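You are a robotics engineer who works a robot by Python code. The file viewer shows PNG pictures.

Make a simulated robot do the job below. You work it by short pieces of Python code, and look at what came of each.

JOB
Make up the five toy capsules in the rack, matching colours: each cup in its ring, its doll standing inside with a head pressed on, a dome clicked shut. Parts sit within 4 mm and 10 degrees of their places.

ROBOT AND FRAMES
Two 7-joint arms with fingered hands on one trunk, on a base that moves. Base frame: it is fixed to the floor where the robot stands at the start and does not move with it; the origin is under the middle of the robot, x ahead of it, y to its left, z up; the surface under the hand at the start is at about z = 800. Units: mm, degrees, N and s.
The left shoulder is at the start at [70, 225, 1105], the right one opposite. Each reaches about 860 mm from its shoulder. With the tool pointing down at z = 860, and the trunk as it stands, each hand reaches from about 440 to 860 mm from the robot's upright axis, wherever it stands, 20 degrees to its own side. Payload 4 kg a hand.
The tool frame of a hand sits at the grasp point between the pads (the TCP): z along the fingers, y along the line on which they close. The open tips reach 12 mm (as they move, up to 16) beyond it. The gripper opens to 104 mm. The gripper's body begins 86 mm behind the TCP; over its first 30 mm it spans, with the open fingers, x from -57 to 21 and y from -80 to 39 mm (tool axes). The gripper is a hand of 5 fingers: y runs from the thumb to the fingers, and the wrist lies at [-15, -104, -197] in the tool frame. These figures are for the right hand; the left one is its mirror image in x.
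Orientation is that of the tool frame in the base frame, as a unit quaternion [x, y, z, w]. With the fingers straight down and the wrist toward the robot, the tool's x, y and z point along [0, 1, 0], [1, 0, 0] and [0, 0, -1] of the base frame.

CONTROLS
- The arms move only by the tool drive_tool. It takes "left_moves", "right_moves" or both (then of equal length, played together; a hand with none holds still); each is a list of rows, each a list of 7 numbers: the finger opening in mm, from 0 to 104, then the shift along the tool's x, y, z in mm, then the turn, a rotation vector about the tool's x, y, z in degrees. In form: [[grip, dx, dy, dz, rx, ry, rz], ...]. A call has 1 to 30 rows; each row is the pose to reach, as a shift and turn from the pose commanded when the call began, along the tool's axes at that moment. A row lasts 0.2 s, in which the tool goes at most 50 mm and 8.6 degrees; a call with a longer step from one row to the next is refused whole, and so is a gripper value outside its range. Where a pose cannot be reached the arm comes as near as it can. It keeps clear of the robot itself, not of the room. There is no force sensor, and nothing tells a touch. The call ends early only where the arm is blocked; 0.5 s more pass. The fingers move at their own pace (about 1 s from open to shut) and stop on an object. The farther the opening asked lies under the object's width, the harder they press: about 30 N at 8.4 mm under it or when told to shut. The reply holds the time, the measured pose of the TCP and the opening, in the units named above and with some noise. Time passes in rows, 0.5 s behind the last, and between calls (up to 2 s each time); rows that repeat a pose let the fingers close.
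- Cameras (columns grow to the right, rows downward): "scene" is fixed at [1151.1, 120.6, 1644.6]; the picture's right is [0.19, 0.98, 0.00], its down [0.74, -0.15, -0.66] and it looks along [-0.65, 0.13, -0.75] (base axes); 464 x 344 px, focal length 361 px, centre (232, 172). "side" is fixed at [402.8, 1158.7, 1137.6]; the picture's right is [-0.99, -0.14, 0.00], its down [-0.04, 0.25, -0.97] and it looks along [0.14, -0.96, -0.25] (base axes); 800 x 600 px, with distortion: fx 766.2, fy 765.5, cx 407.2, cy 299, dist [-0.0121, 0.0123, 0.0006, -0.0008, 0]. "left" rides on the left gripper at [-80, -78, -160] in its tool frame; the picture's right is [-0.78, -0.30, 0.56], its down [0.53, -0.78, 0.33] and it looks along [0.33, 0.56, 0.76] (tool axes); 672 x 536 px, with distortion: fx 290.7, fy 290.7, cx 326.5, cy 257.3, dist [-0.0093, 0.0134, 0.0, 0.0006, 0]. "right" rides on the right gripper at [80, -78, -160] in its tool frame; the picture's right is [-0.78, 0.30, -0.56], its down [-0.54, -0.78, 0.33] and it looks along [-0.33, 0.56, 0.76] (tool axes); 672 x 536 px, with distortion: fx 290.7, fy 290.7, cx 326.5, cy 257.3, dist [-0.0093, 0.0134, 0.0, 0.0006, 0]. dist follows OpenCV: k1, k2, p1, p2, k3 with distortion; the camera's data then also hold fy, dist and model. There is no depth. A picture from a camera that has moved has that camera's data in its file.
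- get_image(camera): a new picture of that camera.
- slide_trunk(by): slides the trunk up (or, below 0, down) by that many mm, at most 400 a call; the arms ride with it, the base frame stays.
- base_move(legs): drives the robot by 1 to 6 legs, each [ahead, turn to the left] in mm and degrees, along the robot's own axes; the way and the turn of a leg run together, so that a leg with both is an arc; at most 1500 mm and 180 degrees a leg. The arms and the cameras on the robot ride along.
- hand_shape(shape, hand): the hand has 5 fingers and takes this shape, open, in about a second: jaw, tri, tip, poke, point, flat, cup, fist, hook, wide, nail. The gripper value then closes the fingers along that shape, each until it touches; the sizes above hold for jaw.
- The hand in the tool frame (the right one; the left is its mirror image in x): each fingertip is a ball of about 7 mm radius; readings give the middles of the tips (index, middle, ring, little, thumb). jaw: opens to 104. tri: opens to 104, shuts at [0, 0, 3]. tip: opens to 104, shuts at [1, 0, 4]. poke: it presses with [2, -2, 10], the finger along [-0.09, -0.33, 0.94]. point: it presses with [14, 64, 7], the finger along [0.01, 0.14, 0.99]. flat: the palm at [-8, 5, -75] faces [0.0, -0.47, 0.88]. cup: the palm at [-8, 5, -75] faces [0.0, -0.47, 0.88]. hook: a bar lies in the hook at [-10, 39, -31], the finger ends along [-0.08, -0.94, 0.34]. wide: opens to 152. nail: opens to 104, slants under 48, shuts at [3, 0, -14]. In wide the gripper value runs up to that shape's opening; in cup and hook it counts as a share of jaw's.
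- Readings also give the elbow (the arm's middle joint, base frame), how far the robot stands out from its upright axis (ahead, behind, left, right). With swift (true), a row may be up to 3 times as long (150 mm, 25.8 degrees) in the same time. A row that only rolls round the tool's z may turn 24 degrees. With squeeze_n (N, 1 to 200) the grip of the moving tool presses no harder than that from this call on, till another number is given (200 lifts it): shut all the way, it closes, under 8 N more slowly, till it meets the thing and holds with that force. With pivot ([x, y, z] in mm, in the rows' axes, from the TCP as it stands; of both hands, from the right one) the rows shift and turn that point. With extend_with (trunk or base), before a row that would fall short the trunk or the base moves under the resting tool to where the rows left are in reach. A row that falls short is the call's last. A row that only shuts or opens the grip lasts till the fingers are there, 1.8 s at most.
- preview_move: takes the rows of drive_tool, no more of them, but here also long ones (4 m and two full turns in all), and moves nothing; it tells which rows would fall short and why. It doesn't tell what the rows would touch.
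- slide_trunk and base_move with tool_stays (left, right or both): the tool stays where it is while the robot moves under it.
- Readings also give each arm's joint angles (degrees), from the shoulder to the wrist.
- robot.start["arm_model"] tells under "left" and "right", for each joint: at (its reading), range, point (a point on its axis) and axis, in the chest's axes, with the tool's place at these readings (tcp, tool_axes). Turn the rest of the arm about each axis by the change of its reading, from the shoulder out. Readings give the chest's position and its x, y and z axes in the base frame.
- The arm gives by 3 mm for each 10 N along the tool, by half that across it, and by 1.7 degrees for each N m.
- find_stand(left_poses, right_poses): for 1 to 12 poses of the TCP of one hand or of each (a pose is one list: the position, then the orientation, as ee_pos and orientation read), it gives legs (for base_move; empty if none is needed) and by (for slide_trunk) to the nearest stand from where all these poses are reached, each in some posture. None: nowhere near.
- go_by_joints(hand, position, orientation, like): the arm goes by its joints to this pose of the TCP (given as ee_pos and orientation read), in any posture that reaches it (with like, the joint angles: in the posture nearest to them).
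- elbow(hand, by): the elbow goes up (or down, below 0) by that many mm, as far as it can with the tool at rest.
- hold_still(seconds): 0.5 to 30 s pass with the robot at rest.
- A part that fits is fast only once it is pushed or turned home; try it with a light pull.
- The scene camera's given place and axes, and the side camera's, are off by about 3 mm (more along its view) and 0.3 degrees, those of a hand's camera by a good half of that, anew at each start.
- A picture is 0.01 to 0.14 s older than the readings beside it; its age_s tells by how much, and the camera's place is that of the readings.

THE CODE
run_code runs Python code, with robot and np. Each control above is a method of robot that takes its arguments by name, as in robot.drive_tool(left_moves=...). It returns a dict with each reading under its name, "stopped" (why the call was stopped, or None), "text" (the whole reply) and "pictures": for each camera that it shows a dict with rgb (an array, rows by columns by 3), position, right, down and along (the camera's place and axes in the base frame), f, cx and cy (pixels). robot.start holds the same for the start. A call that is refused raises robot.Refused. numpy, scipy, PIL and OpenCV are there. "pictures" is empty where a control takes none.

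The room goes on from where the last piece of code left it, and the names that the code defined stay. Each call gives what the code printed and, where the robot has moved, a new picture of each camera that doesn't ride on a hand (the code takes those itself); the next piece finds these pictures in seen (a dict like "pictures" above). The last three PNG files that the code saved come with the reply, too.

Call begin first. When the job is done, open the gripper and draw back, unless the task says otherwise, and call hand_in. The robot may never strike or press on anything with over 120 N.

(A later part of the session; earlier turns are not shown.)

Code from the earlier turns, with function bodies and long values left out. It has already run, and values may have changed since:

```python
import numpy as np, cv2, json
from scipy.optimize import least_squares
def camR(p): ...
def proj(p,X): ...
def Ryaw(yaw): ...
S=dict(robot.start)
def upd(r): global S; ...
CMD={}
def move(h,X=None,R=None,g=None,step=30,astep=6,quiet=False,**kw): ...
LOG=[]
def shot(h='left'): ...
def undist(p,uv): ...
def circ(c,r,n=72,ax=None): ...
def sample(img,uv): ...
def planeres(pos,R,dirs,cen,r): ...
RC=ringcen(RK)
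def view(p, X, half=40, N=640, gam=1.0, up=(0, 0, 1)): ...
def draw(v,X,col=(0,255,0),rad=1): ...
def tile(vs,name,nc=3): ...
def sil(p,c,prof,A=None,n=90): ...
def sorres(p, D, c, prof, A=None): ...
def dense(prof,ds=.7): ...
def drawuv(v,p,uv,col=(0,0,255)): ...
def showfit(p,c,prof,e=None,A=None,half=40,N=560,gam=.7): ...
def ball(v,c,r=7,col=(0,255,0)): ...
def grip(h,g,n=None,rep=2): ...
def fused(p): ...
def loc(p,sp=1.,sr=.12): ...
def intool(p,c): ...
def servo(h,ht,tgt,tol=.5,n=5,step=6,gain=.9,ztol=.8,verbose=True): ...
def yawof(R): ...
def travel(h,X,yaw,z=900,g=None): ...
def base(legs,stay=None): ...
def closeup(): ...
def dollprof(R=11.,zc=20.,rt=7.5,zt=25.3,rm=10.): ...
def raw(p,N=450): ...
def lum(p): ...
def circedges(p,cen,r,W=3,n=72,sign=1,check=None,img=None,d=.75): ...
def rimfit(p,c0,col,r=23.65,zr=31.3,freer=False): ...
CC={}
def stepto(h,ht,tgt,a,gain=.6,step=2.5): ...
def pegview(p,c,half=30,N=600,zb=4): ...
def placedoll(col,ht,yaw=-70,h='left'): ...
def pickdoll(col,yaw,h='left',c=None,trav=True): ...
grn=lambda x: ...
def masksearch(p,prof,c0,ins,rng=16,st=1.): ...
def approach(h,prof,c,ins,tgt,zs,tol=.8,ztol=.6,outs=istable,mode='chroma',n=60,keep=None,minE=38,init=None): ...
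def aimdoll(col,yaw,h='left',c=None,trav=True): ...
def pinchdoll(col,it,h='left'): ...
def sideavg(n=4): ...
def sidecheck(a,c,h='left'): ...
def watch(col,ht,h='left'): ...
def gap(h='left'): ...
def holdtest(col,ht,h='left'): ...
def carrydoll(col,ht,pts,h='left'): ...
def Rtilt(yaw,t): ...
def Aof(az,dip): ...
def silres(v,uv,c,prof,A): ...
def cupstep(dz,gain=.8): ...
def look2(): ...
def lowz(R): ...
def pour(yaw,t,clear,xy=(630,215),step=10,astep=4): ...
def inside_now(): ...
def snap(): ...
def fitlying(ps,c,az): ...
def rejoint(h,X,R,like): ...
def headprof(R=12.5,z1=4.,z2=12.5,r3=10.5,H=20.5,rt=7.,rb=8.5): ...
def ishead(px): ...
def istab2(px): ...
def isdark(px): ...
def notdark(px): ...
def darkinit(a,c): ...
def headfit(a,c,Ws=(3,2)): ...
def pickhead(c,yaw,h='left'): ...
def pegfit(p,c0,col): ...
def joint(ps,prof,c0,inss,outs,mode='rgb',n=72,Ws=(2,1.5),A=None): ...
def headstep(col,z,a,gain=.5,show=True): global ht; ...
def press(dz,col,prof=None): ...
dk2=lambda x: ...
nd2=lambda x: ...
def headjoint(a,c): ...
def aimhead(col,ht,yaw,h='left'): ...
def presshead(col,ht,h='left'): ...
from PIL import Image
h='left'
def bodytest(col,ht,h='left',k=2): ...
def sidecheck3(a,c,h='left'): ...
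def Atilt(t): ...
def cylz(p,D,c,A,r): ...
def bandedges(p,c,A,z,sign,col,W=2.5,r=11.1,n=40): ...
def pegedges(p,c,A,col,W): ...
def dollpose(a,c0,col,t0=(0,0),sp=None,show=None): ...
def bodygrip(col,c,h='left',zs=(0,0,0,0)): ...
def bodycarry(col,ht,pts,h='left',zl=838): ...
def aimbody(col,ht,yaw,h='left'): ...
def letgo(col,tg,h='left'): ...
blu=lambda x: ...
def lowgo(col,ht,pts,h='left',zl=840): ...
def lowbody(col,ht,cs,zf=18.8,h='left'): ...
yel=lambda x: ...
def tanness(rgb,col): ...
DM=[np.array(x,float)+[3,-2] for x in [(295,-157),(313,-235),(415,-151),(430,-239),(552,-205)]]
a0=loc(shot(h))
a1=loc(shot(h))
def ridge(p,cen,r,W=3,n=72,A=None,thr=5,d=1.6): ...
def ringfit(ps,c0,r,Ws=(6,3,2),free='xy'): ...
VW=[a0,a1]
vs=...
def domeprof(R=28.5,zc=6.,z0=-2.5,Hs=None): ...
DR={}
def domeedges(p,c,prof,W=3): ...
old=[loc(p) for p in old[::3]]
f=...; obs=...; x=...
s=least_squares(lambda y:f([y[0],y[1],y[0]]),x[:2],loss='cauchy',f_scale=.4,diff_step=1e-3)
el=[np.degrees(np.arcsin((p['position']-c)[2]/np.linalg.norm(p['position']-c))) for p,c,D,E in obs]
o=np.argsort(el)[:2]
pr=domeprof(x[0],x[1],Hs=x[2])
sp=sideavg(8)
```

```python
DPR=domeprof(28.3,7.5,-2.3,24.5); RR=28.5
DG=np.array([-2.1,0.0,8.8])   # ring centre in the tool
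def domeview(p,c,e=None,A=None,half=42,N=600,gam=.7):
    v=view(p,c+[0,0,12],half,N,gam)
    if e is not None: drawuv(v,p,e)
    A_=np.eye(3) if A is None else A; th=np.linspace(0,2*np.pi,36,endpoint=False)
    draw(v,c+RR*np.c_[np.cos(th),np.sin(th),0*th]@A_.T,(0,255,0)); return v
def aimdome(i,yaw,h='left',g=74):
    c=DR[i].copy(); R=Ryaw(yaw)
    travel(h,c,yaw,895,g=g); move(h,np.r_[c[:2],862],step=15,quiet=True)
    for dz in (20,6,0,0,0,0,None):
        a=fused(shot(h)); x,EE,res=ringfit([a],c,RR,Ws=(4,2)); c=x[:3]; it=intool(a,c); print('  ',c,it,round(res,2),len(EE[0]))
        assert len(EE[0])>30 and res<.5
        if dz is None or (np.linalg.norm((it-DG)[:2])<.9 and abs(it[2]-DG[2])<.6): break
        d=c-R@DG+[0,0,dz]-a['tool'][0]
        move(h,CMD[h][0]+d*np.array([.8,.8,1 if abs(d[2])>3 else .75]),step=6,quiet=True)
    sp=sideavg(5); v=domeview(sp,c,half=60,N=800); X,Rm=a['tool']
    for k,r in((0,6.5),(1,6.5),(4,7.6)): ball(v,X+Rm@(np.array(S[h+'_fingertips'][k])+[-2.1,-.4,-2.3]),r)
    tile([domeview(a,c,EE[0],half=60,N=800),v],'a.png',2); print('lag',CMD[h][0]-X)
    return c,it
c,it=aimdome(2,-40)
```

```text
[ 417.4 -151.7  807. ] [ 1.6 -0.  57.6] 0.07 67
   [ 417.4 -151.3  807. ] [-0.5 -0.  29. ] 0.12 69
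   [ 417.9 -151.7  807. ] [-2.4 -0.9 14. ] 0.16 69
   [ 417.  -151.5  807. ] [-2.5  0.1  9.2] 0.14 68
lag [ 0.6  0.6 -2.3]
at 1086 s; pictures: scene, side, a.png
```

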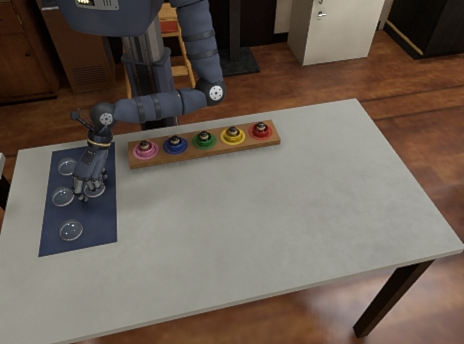

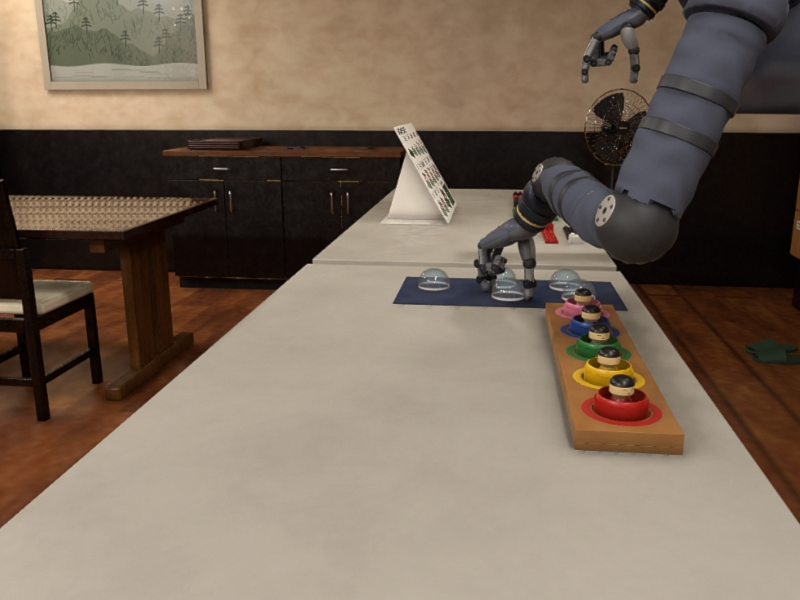

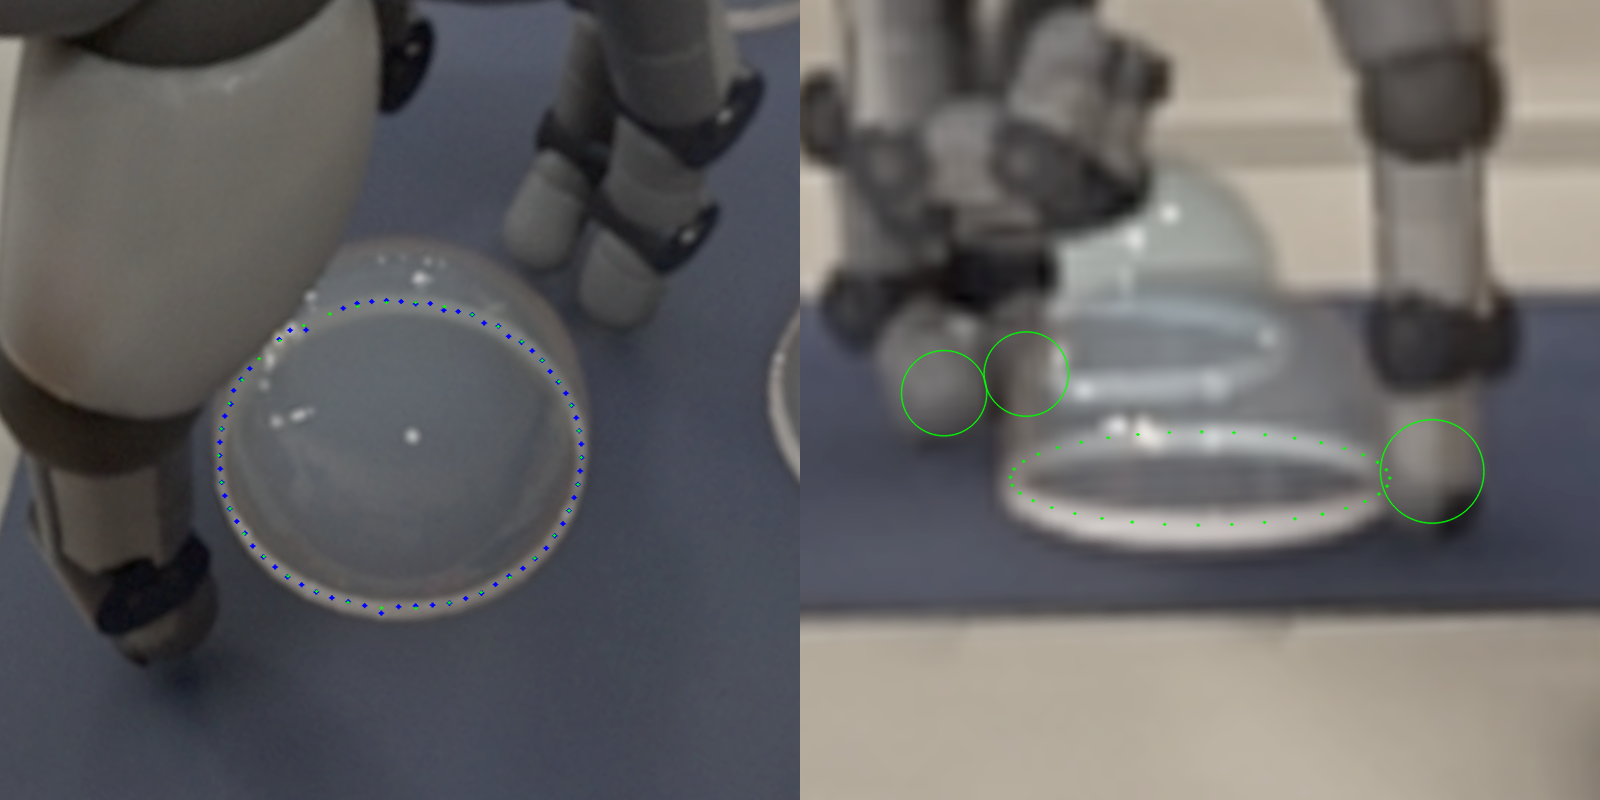

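```python
def ringpose(a,c0,t0=(0,0),Ws=(3,2),freez=False,sp=None):
    x=np.r_[c0,t0].astype(float); m=[0,1,3,4] if not freez else [0,1,2,3,4]; off=np.array([0,0,0,50,50.])
    ps=[a]+([] if sp is None else [sp])
    for W in Ws:
        EE=[ridge(p,x[:3],RR,W,A=Atilt(x[3:])) for p in ps]; DD=[undist(p,e) for p,e in zip(ps,EE)]
        def f(y):
            z=x.copy(); z[m]=y-off[m]; A=Atilt(z[3:]); r=[]
            for p,D in zip(ps,DD):
                o=(p['position']-z[:3])@A; v=(D@camR(p))@A; v=v/np.linalg.norm(v,axis=1)[:,None]; Q=o[:2]+(-o[2]/v[:,2:3])*v[:,:2]; rr=np.linalg.norm(Q,axis=1)
                r.append((rr-RR)/np.sqrt(1+((Q*v[:,:2]).sum(1)/rr/v[:,2])**2))
            return np.concatenate(r)
        s=least_squares(f,x[m]+off[m],loss='cauchy',f_scale=.25,diff_step=1e-6); x[m]=s.x-off[m]
    return x[:3],x[3:],EE,np.median(abs(s.fun))
def domewatch(ht,h='left',rack=False):
    a=(loc if rack else fused)(shot(h)); X,R=a['tool']; c,t,EE,res=ringpose(a,X+R@ht); c2,t2,_,r2=ringpose(a,c,t,Ws=(2,),freez=True)
    print('   in tool',intool(a,c),'lean',t.round(1),'| free',intool(a,c2),t2.round(1),round(res,2),len(EE[0]),'gap %.1f'%gap(h)); return a,c,t,EE[0]
move(h,CMD[h][0]-[0,0,1.5],step=1.5,quiet=True)
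a=fused(shot(h)); c=ringfit([a],c,RR,Ws=(3,2))[0][:3]; it=intool(a,c); print(it,'lag',CMD[h][0]-a['tool'][0])
domewatch(it)
grip(h,62,5,3); grip(h,0,5,4); domewatch(it)
move(h,CMD[h][0]+[0,0,5],step=2,quiet=True); upd(robot.hold_still(seconds=1.))
a,c,t,e=domewatch(it); ht=intool(a,c); v=[domeview(a,c,e,Atilt(t),N=450),domeview(sideavg(4),c,None,Atilt(t),N=450)]
for k in range(2):
    upd(robot.drive_tool(left_moves=[[0,10,0,0,0,0,0],[0,0,0,0,0,0,0],[0,0,-10,0,0,0,0],[0,0,0,0,0,0,0]]*2)); upd(robot.hold_still(seconds=8))
    a,c,t,e=domewatch(ht)
tile(v+[domeview(a,c,e,Atilt(t),N=450),domeview(sideavg(4),c,None,Atilt(t),N=450)],'a.png',4)
```

```text
[-1.6  1.4  9. ] lag [-0.   1.  -3.6]
   in tool [-1.6  1.4  9. ] lean [-0.3  0.9] | free [-2.   0.9  7.6] [ 0.2 -0. ] 0.17 71 gap 88.5
grip 62 w 62.1 tips [[-9.6, 37.3, 4.2], [8.5, 38.0, 3.6], [0.6, -37.7, 3.5]] [418.9, -149.9, 816.6]
grip 0 w 50.4 tips [[-9.3, 32.7, 3.7], [8.5, 32.0, 4.2], [-0.3, -34.8, 2.5]] [418.9, -150.0, 816.8]
   in tool [-1.3  0.2  9. ] lean [ 0.2 -0.4] | free [-1.8 -0.6  7.4] [1. 0.] 0.14 59 gap 67.5
   in tool [-0.6 -0.1  9. ] lean [-0.5 -0.4] | free [-1.3 -1.1  7. ] [ 0.4 -0.3] 0.18 57 gap 65.2
   in tool [-1.  0.  9.] lean [-2.1 -2.1] | free [-1.7 -0.9  7. ] [-0.9 -1.8] 0.18 56 gap 66.5
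   in tool [-0.8 -0.2  9. ] lean [-0.2 -1.2] | free [-1.4 -1.2  7.1] [ 0.8 -1. ] 0.15 58 gap 66.0
at 1111 s; pictures: scene, side, a.png
```

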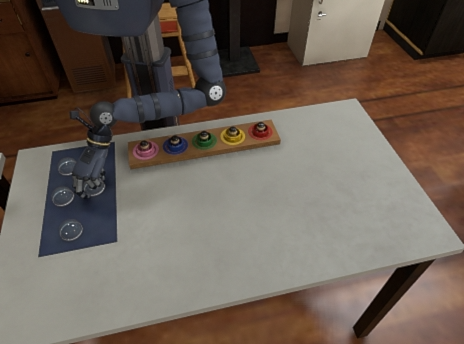

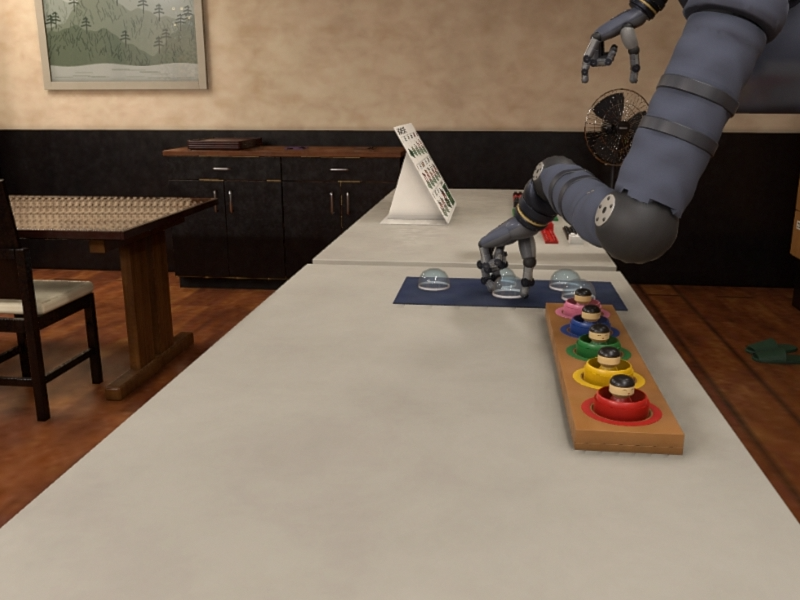

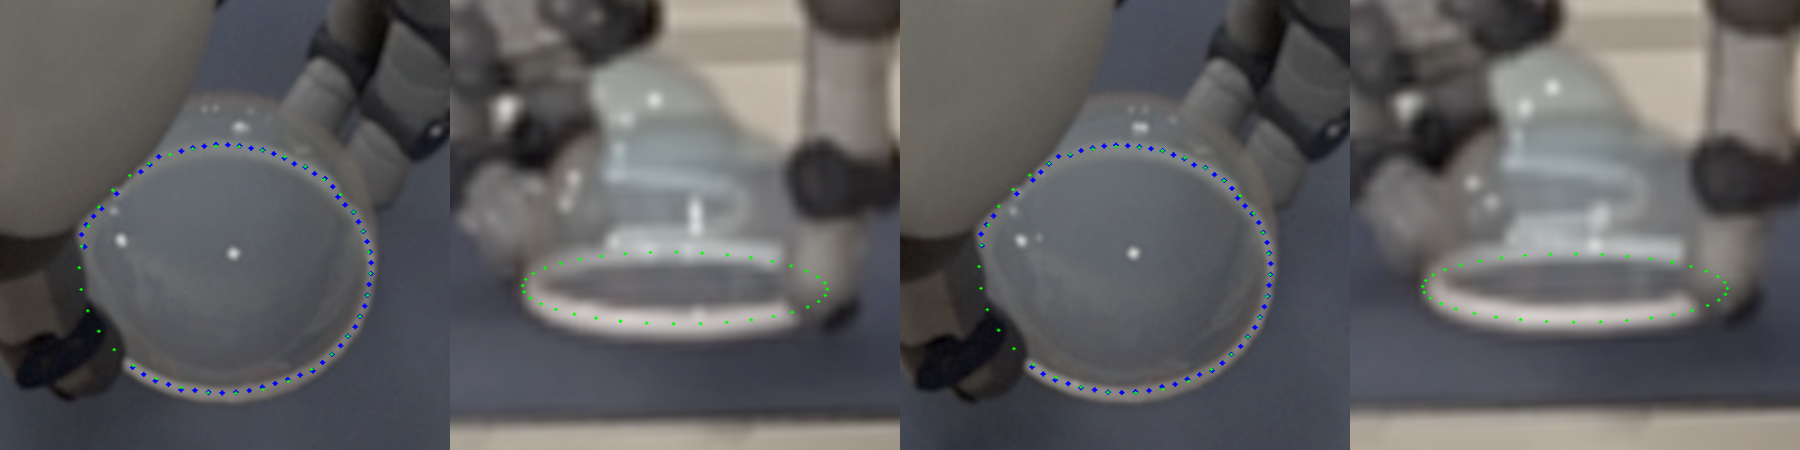

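```python
ht=np.array([-1.2,-.6,8.])
move(h,np.r_[CMD[h][0][:2],862],step=8,quiet=True)
move(h,[535,-75,862],Ryaw(-70),step=15,astep=4,quiet=True); domewatch(ht)
base([[0,46]]); domewatch(ht)
move(h,[410,387,862],Ryaw(-45),step=15,astep=4,quiet=True)
move(h,[395,387,897],step=10,quiet=True)
a,c,t,e=domewatch(ht,rack=True); sp=sideavg(6)
c3,t3,EE,res=ringpose(a,c,t,Ws=(3,2),freez=True,sp=sp); print(intool(a,c3),t3,res,[len(e) for e in EE],a['corr'])
tile([domeview(a,c3,EE[0],Atilt(t3),N=800),domeview(sp,c3,EE[1],Atilt(t3),N=800)],'a.png',2)
print(np.round(S['left_joint angles']),S['left_elbow'])
```

```text
in tool [-1.2 -0.8  8. ] lean [-0.1 -1.5] | free [-2.  -2.   5.5] [ 1.1 -2.4] 0.13 50 gap 66.0
[2.4, -1.5, 24.5] [1.2, -0.9, 1298.9]
left [427.3 329.6 861.5] -23.66668822138857
right [ 522.1 -181.2 1179.3] 44.3552871708818
   in tool [ 0.2 -0.3  8. ] lean [ 0.  -2.6] | free [ 0.6 -0.   8.8] [-0.4 -3. ] 0.1 27 gap 66.0
   in tool [-0.  -0.1  8. ] lean [-1.6 -1. ] | free [-1.1 -1.2  5.7] [ 0.1 -1.3] 0.17 32 gap 66.0
[-0.6 -0.7  7. ] [-0.2 -0.8] 0.18194577290365727 [27, 43] [-0.   1.2  0.3 -0.   0.   0. ]
[ 37.  45. -48.  90.  81. -60. -44.] [20.0, 502.9, 1112.2]
at 1122 s; pictures: scene, side, a.png
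```

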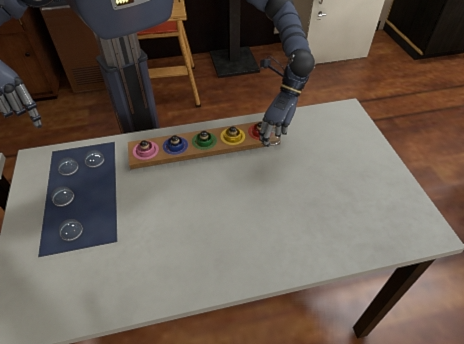

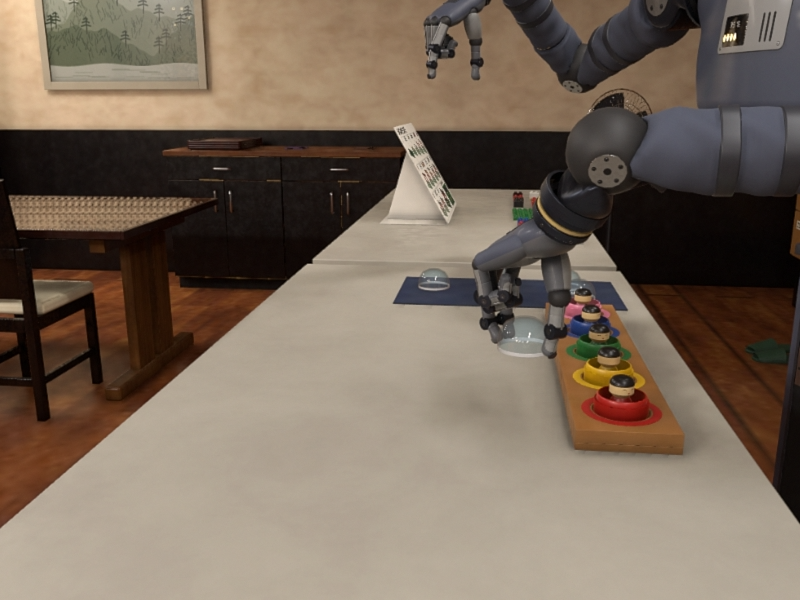

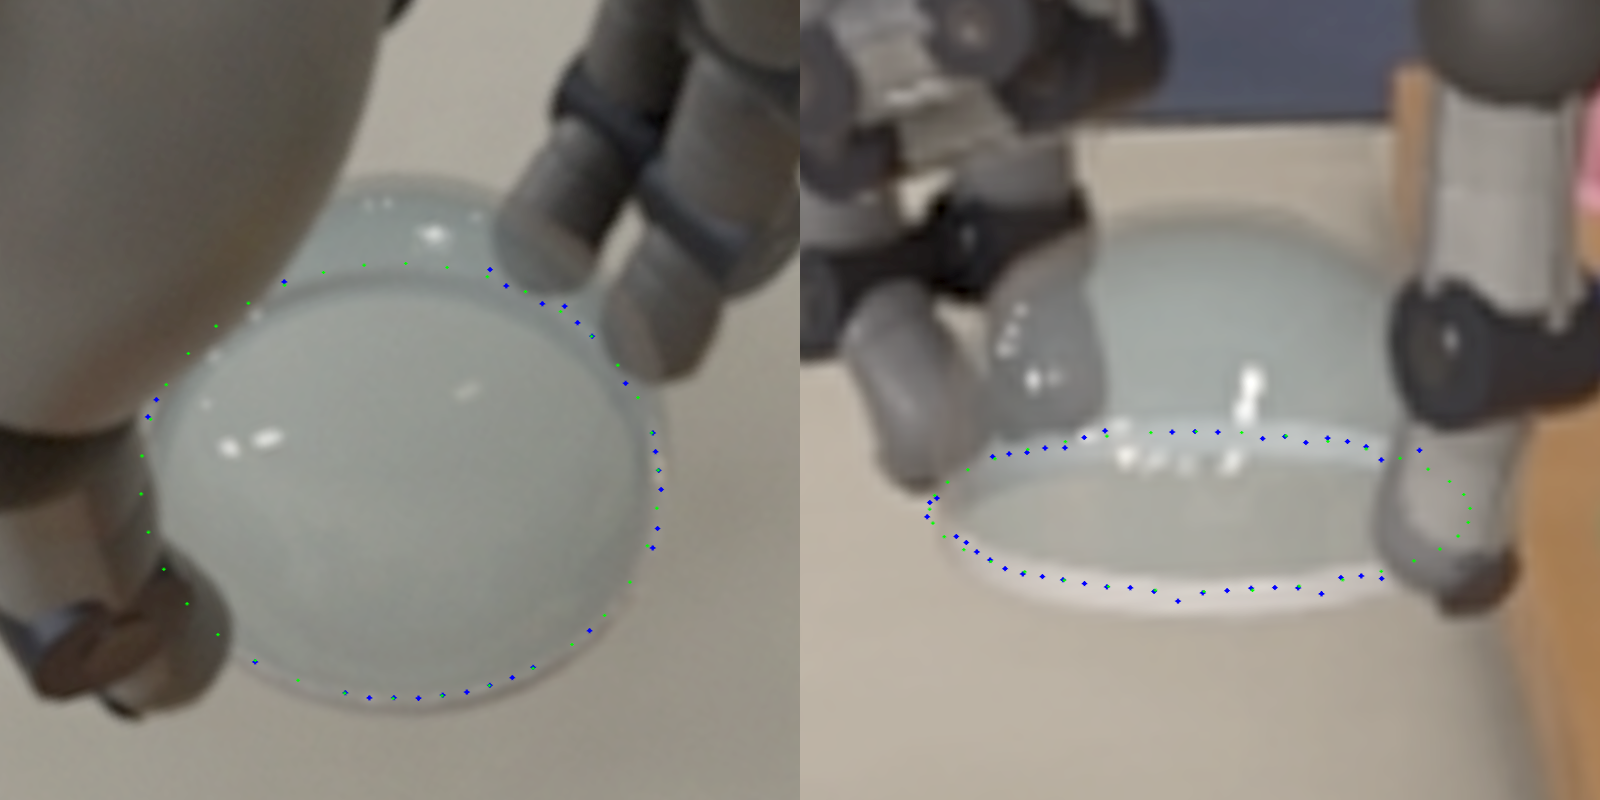

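```python
ht=np.array([-1.4,-1.0,7.5]); col='red'
def overcup(col,ht,yaw=-45,h='left'):
    R=Ryaw(yaw)
    move(h,np.r_[CMD[h][0][:2],900],step=10,quiet=True)
    move(h,np.r_[CC[col][:2],900]+R@[22,22,0],R,step=15,astep=4,quiet=True); assert 60<gap(h)<72
    a=loc(shot(h)); c2,e2,r2,rr=rimfit(a,CC[col],col); print('cup',c2-CC[col],len(e2),r2)
    v0=view(a,CC[col]+[0,0,25],42,600,.7); drawuv(v0,a,e2); draw(v0,circ(c2+[0,0,31.3],23.65,40))
    assert np.linalg.norm(c2-CC[col])<1.6
    a=servo(h,ht,c2+[0,0,72],tol=2,ztol=3,n=2,gain=.9,step=10)
    a=servo(h,ht,c2+[0,0,40],tol=.7,ztol=1,n=4,gain=.7); assert 60<gap(h)<72
    X,Rm=a['tool']; c,t,EE,res=ringpose(a,X+Rm@ht); print('in tool',intool(a,c),t.round(1),len(EE[0]),round(res,2))
    vs=[v0]
    for p,e in((a,EE[0]),(sideavg(5),None)):
        v=domeview(p,X+Rm@ht,e); draw(v,circ(c2+[0,0,26.2],27.4,36),(255,255,0)); vs.append(v)
    tile(vs,'a.png',3); return c2
c2=overcup(col,ht)
print(np.round(S['left_joint angles']),S['left_elbow'])
```

```text
cup [-0.4 -1.1  0. ] 72 0.1270987411917947
  servo 0 err [27.8  3.6 12. ] corr [0.2 1.1 0.1]
  servo 1 err [ 4.7  1.2 -2. ] corr [-0.2  1.7 -0.5]
  servo 2 err [ 0.3 -0.2  0.1] corr [-0.4  0.8 -0.3]
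  servo 0 err [ 0.3 -0.2 32.1] corr [-0.5  0.8 -0.3]
  servo 1 err [-1.7 -1.4  0.6] corr [ 1.   1.6 -0.7]
  servo 2 err [-0.5 -0.2 -0.1] corr [-0.1  0.6  0. ]
in tool [-1.  -0.8  7.5] [ 0.  -1.2] 45 0.16
[ 22.  58. -48. 103.  82. -48. -46.] [-69.4, 513.7, 1131.1]
at 1127 s; pictures: scene, side, a.png
```

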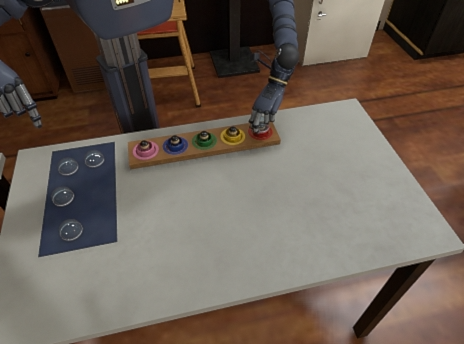

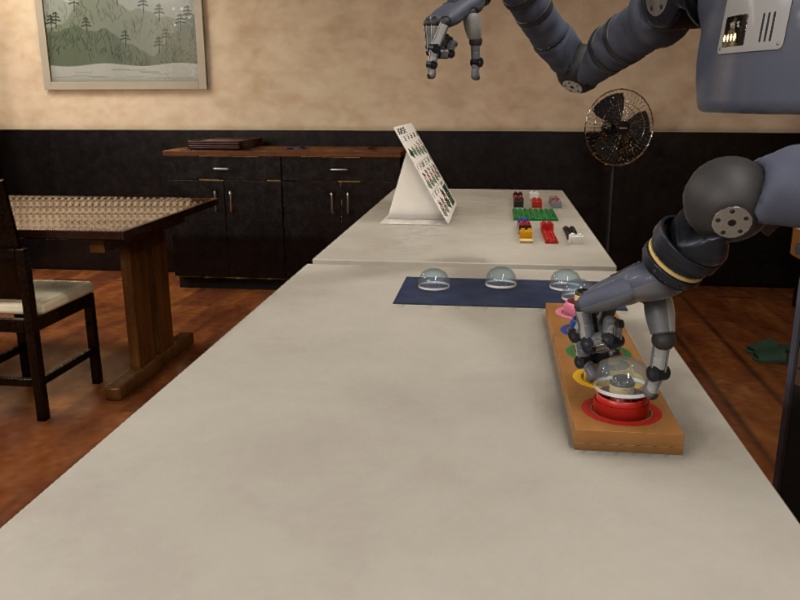

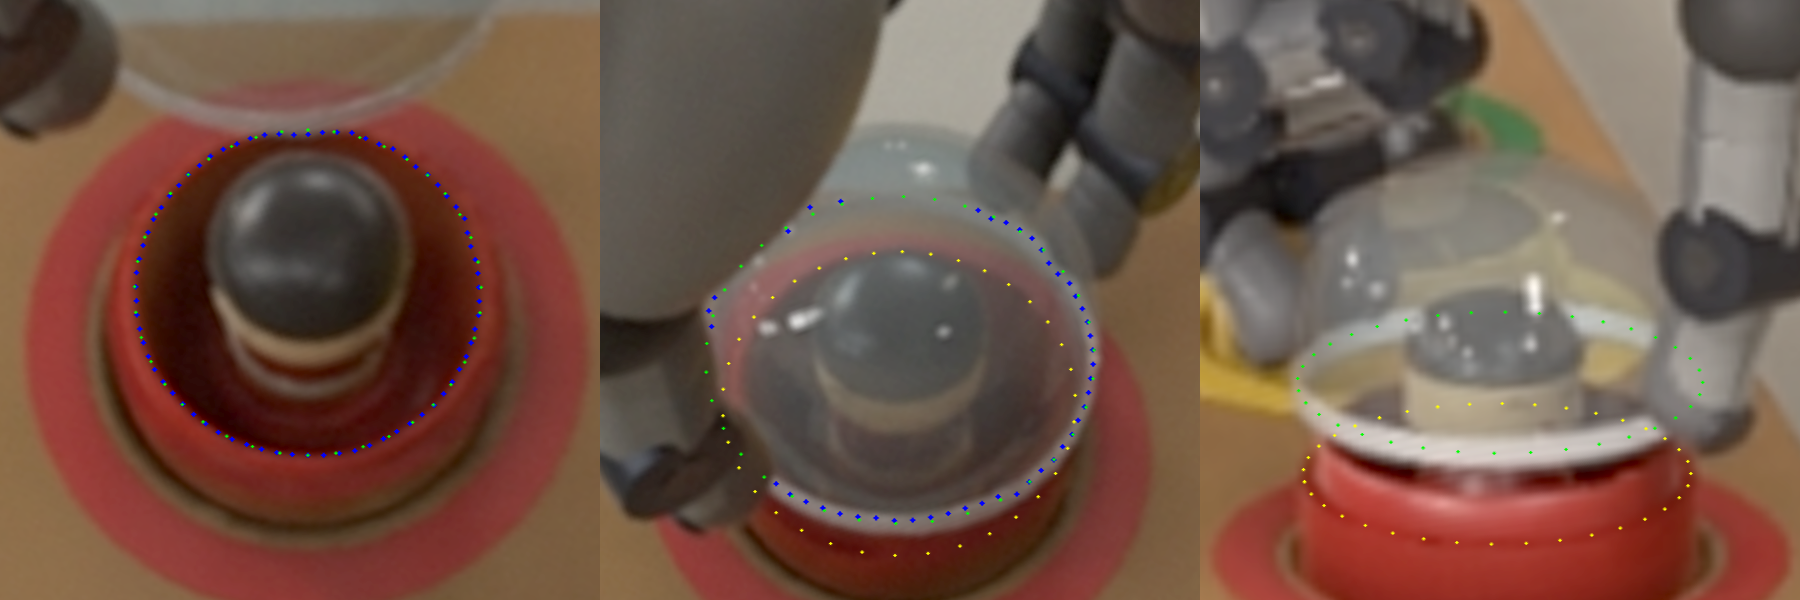

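```python
_ridge0=ridge
def ridge(p,cen,r,W=3,n=72,A=None,thr=5,d=None):
    if d is None:
        d=1.6
        if p.get('cam')=='side': d=max(1.8,2.*766/np.linalg.norm(cen-p['position'])+.8)
    return _ridge0(p,cen,r,W,n,A,thr,d)
def domestate(col,c2,ht,lag0,h='left',vs=None):
    a=loc(shot(h)); X,Rm=a['tool']; sp=sideavg(3); sp['cam']='side'
    c,t,EE,res=ringpose(a,X+Rm@ht); c3,t3,EE,res=ringpose(a,c,t,Ws=(3,2),freez=True,sp=sp); lag=(CMD[h][0]-X)-lag0
    print('  lag',lag.round(1),'tool',X+Rm@ht-c2,'seen',c3-c2,'lean',t3.round(1),[len(e) for e in EE],'gap %.1f'%gap(h))
    if vs is not None:
        v=view(sp,c2+[0,0,34],38,450,.7); draw(v,circ(c2+[0,0,28.2],RR,36)); vs.append(v)
    return a,c3-c2,lag[2],t3
a=servo(h,ht,c2+[0,0,35],tol=.5,ztol=.7,n=5,gain=.7); lag0=CMD[h][0]-a['tool'][0]; vs=[]
a,d,lag,t=domestate(col,c2,ht,lag0,vs=vs)
for i in range(5):
    X,Rm=a['tool']; e=X+Rm@ht-c2
    move(h,CMD[h][0]-[e[0]*.4,e[1]*.4,1.5],step=1,quiet=True); a,d,lag,t=domestate(col,c2,ht,lag0,vs=vs)
    if lag<-2: break
tile(vs,'a.png',3)
```

```text
servo 0 err [-0.5 -0.2  4.9] corr [-0.2  0.6  0. ]
  servo 1 err [ 0.8 -0.1  0.7] corr [-0.7  1.2  0.5]
  servo 2 err [-0.1 -0.1 -0.6] corr [ 0.1 -0.1 -0.2]
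  lag [-0.   0.   0.1] tool [-0.1 -0.1 34.3] seen [ 0.3  0.1 34. ] lean [-0.2 -0.9] [49, 56] gap 66.0
  lag [-0.8  0.   0.3] tool [ 0.7 -0.1 32.6] seen [ 1.   0.1 32.4] lean [ 0.2 -0.6] [49, 56] gap 66.0
  lag [-0.1 -1.4  0.1] tool [-0.3  1.3 31.3] seen [-0.3  1.6 31.3] lean [0.8 0.4] [50, 56] gap 66.0
  lag [-0.8 -0.5 -0.3] tool [ 0.5 -0.1 30.2] seen [ 0.4  0.2 30.5] lean [1.2 0.6] [52, 58] gap 66.0
  lag [-0.6 -0.8 -0.3] tool [ 0.2  0.2 28.7] seen [ 0.6  0.5 28.2] lean [ 0.  -0.6] [54, 57] gap 66.0
  lag [-0.  -0.9 -1.1] tool [-0.5  0.3 28. ] seen [ 0.3  0.5 27.7] lean [-1.  -0.8] [55, 53] gap 66.0
at 1132 s; pictures: scene, side, a.png
```

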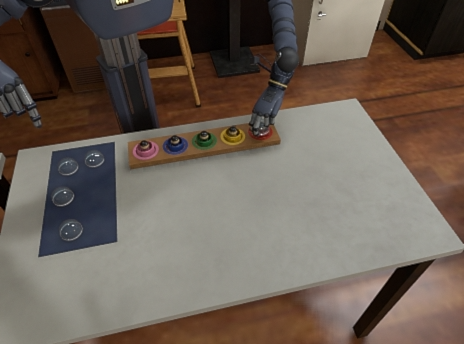

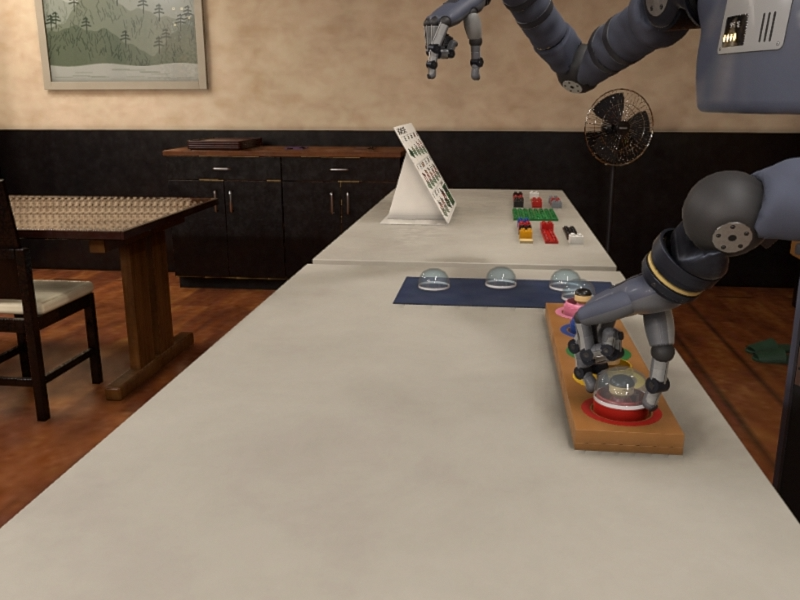

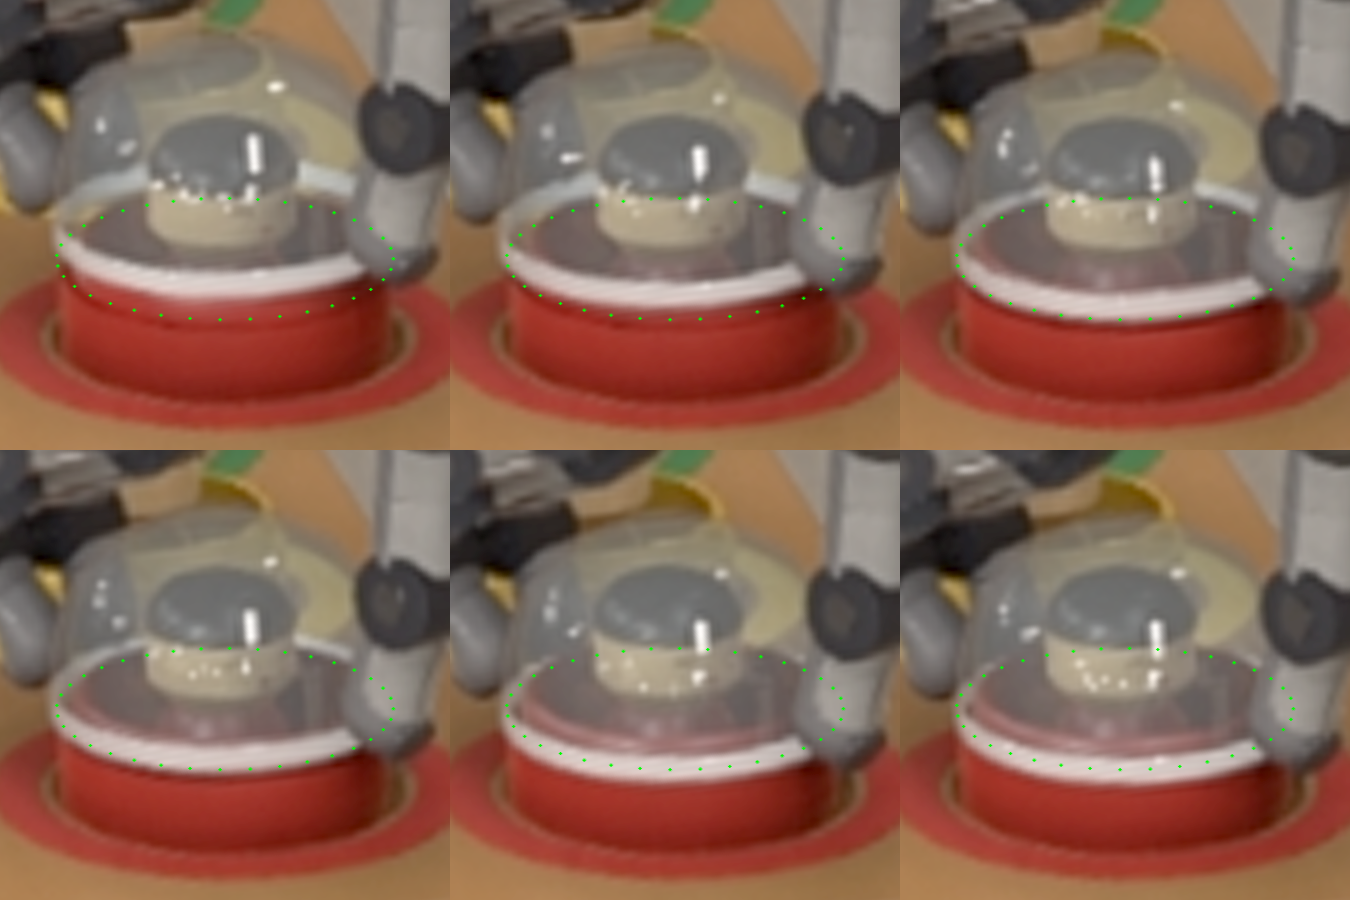

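```python
grip(h,0,20,3); vs=[]
a,d,lag,t=domestate(col,c2,ht,lag0,vs=vs)
for i in range(7):
    move(h,CMD[h][0]-[0,0,1.5],step=.75,quiet=True); a,d,lag,t=domestate(col,c2,ht,lag0,vs=vs)
    if lag<-7.5: break
tile(vs,'a.png',4)
```

```text
grip 0 w 47.0 tips [[-8.9, 29.5, 3.3], [9.9, 31.5, 2.9], [-0.9, -34.0, 2.5]] [292.9, 385.7, 845.1]
  lag [-0.1 -0.7 -0.8] tool [-0.5  0.1 27.7] seen [-0.1  0.5 28. ] lean [-0.6 -0.1] [52, 48] gap 63.5
  lag [-0.2 -0.6 -2.1] tool [-0.3  0.  27.5] seen [ 0.1  0.5 27.8] lean [-0.8 -0.6] [48, 46] gap 63.9
  lag [-1.  -0.3 -3.4] tool [ 0.4 -0.3 27.3] seen [ 0.7  0.3 27.9] lean [-0.9 -0.2] [48, 50] gap 63.9
  lag [-1.  -0.3 -4.8] tool [ 0.5 -0.3 27.2] seen [ 0.8  0.2 27.9] lean [-0.7 -0.2] [52, 52] gap 63.4
  lag [-1.1 -0.4 -6.1] tool [ 0.6 -0.2 27. ] seen [ 0.4  0.3 28.2] lean [0.2 0.4] [49, 51] gap 63.4
  lag [-1.5 -0.5 -7.4] tool [ 1.  -0.1 26.8] seen [ 0.3  0.4 28.3] lean [0.5 0.6] [49, 52] gap 62.8
  lag [-1.4 -0.1 -8.3] tool [ 1.  -0.5 26.3] seen [ 0.4  0.3 28.3] lean [0.2 0.6] [49, 53] gap 63.2
at 1137 s; pictures: scene, side, a.png
```

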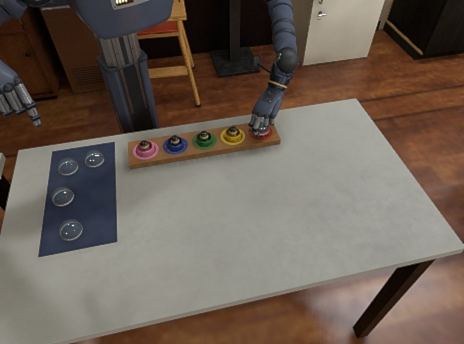

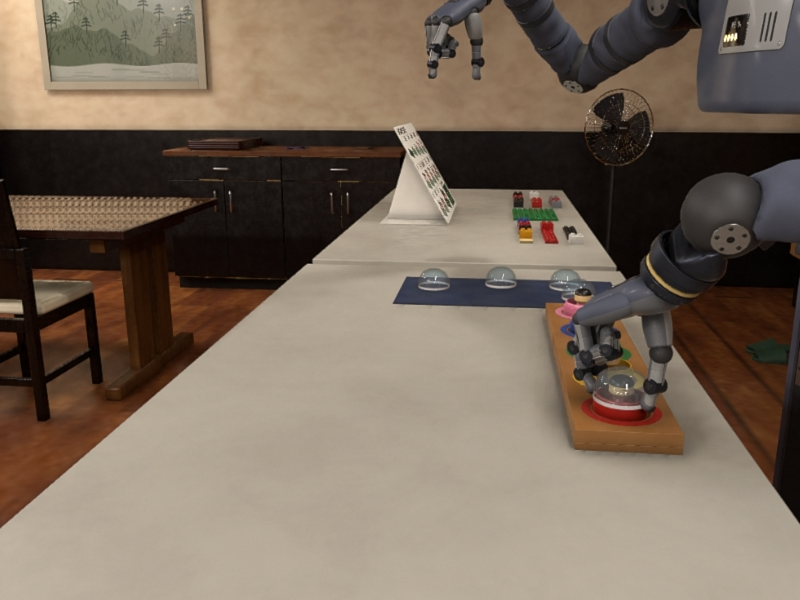

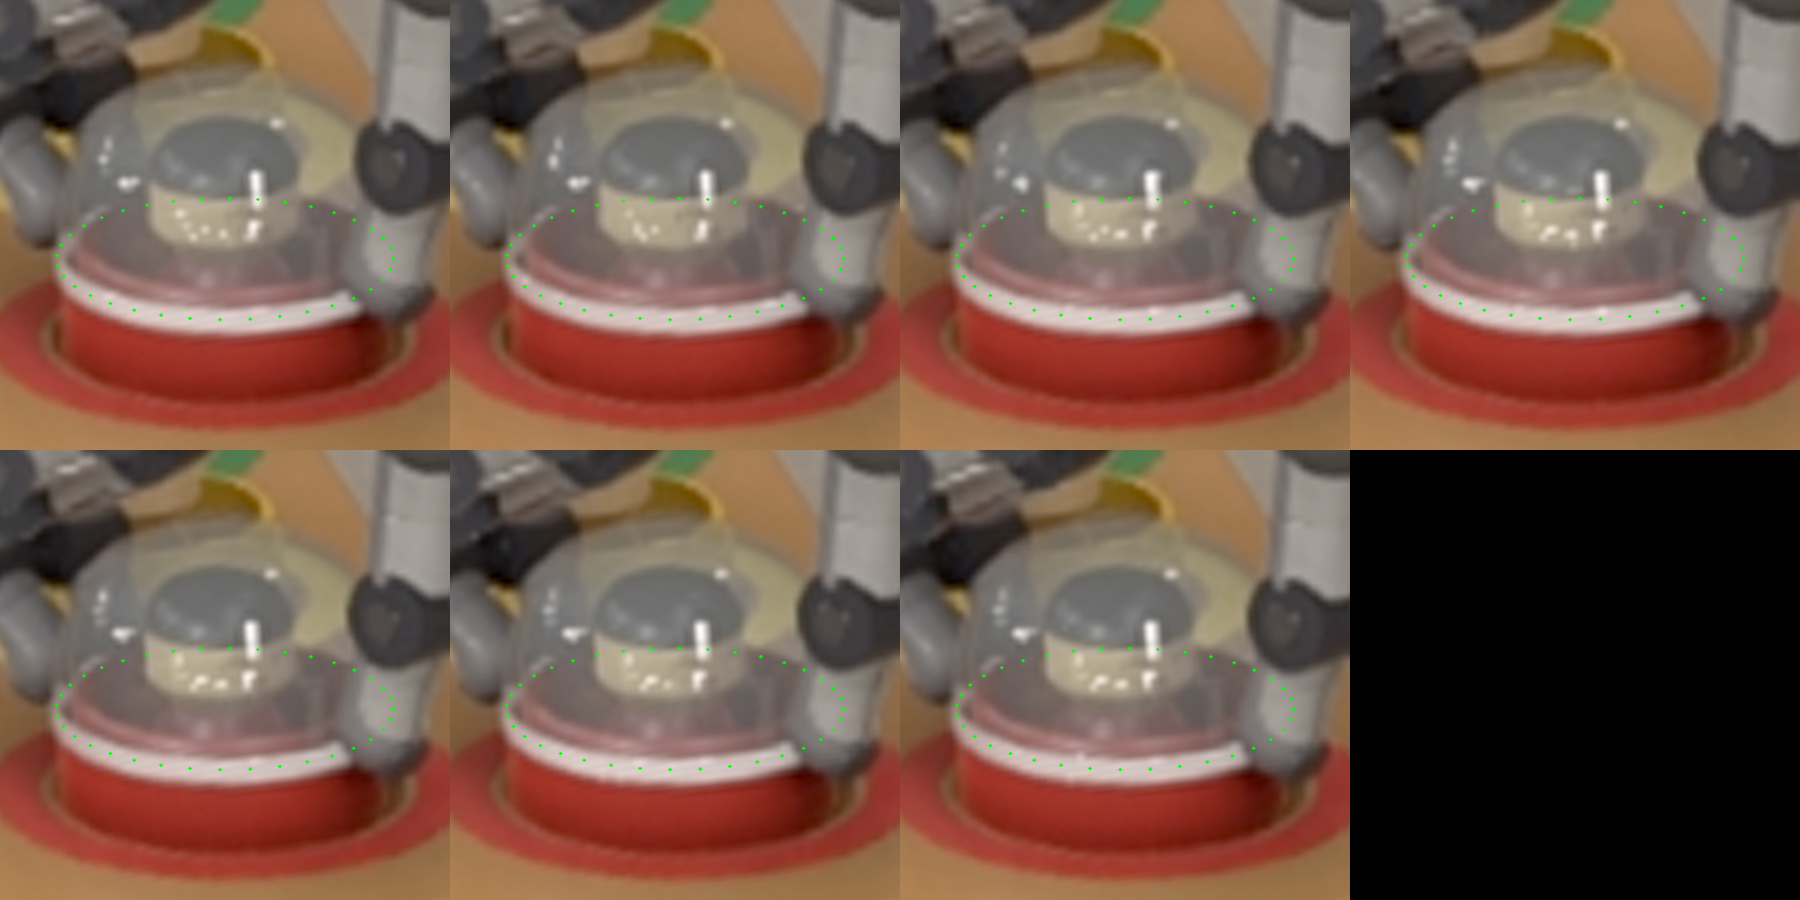

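```python
vs=[]
move(h,CMD[h][0]+[0,0,-lag],step=1.5,quiet=True); grip(h,0,8,2); a,d,lag,t=domestate(col,c2,ht,lag0,vs=vs); va=[view(a,c2+[0,0,30],42,450,.7)]
move(h,CMD[h][0]+[0,0,5.5],step=1.5,quiet=True); a,d,lag,t=domestate(col,c2,ht,lag0,vs=vs); va.append(view(a,c2+[0,0,30],42,450,.7))
tile(vs+va,'a.png',4)
```

```text
grip 0 w 48.1 tips [[-8.6, 30.2, 4.3], [8.6, 31.0, 3.6], [-0.2, -34.9, 3.0]] [294.6, 386.3, 844.5]
  lag [-1.  -1.  -1.4] tool [ 0.5  0.4 27.7] seen [ 0.4  0.8 28.3] lean [0.1 0.7] [53, 50] gap 65.1
  lag [ 0.2 -1.   0.6] tool [-0.7  0.4 31.1] seen [-0.8  1.2 31.1] lean [0.8 1.5] [56, 45] gap 65.1
at 1140 s; pictures: scene, side, a.png
```

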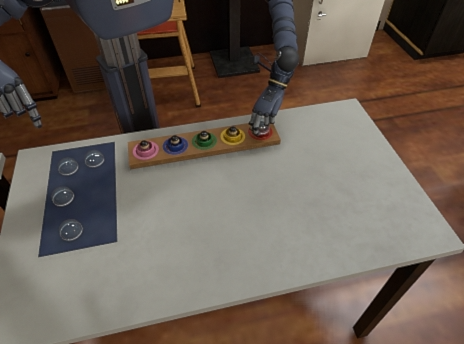

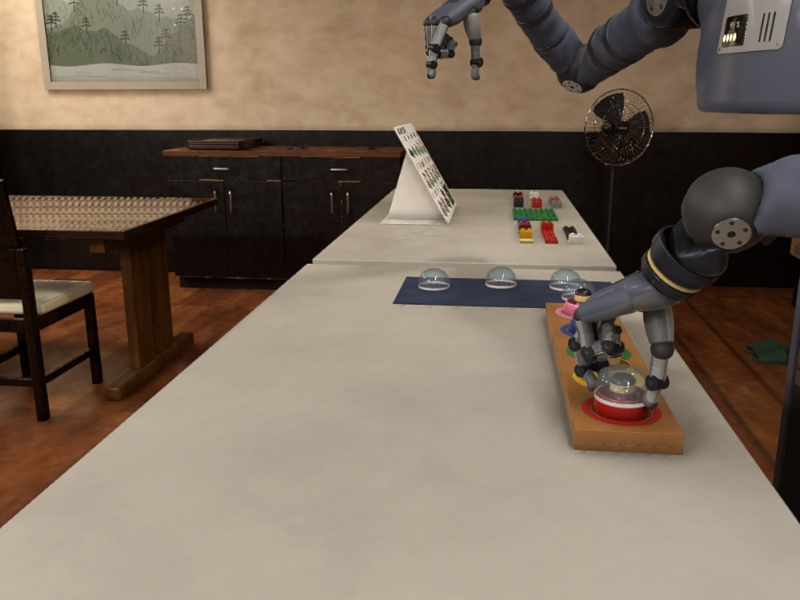

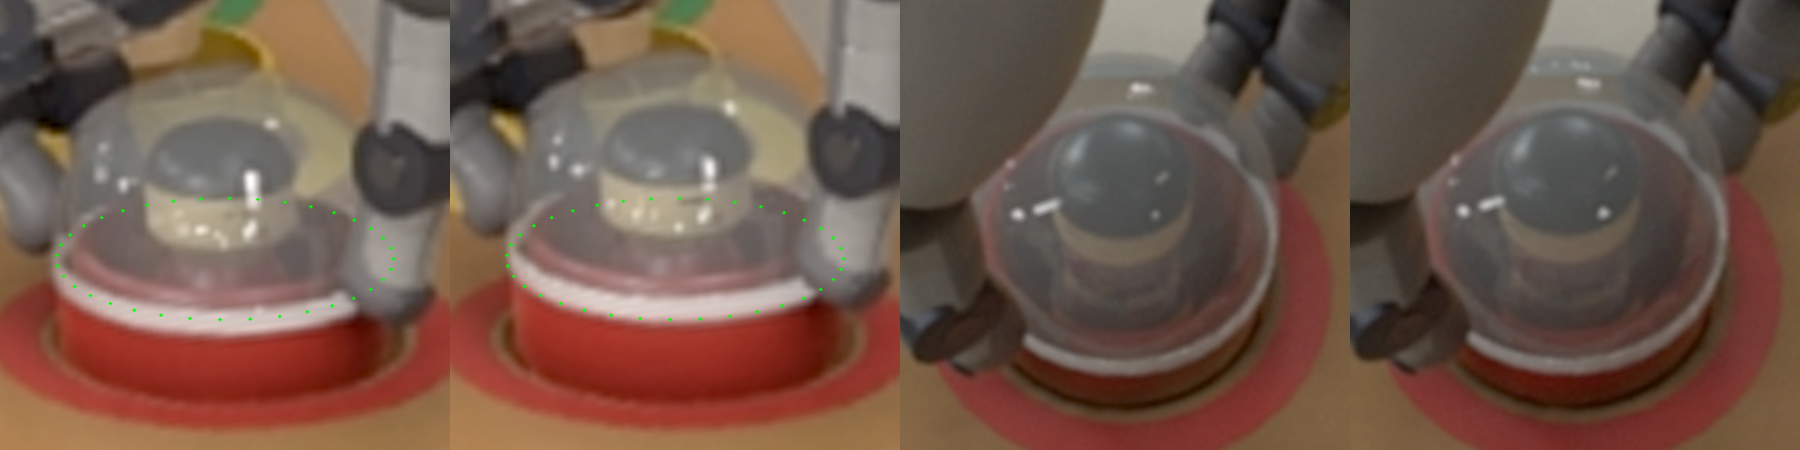

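```python
def dometo(col,c2,ht,lag0,a,d,vs,h='left'):
    move(h,CMD[h][0]-[d[0]*.5,d[1]*.5,d[2]-27.6],step=1.5,quiet=True); a,d,lag,t=domestate(col,c2,ht,lag0)
    if d[2]>28.9 and lag>-1: move(h,CMD[h][0]-[0,0,d[2]-27.6],step=1.5,quiet=True); a,d,lag,t=domestate(col,c2,ht,lag0)
    grip(h,0,3,2); grip(h,72,5,4)
    move(h,CMD[h][0]+[0,0,55],step=8,quiet=True)
    a=loc(shot(h)); sp=sideavg(5); sp['cam']='side'
    c3,t3,EE,res=ringpose(a,c2+[0,0,28.2],(0,0),Ws=(3,2),freez=True,sp=sp); print('final',c3-c2,'from ring',(c3-RC[col])[:2],'lean',t3.round(1),[len(e) for e in EE])
    tile(vs+[domeview(a,c3,EE[0],Atilt(t3),N=450),domeview(sp,c3,EE[1],Atilt(t3),N=450)],'a.png',min(4,len(vs)+2))
dometo(col,c2,ht,lag0,a,d,[])
```

```text
lag [-1.1 -0.1  0.1] tool [ 1.  -1.1 28.2] seen [ 0.8  0.1 27.9] lean [-0.3 -0.3] [50, 48] gap 65.1
grip 0 w 49.8 tips [[-8.6, 30.2, 4.3], [8.9, 30.1, 3.7], [-0.7, -36.4, 1.6]] [294.2, 384.3, 845.1]
grip 72 w 73.0 tips [[-8.9, 42.3, 4.8], [8.5, 42.9, 4.0], [-0.1, -44.0, 3.2]] [294.4, 384.1, 845.1]
final [ 0.3 -0.1 28.2] from ring [ 1.  -0.3] lean [-0.   0.1] [60, 61]
at 1145 s; pictures: scene, side, a.png
```

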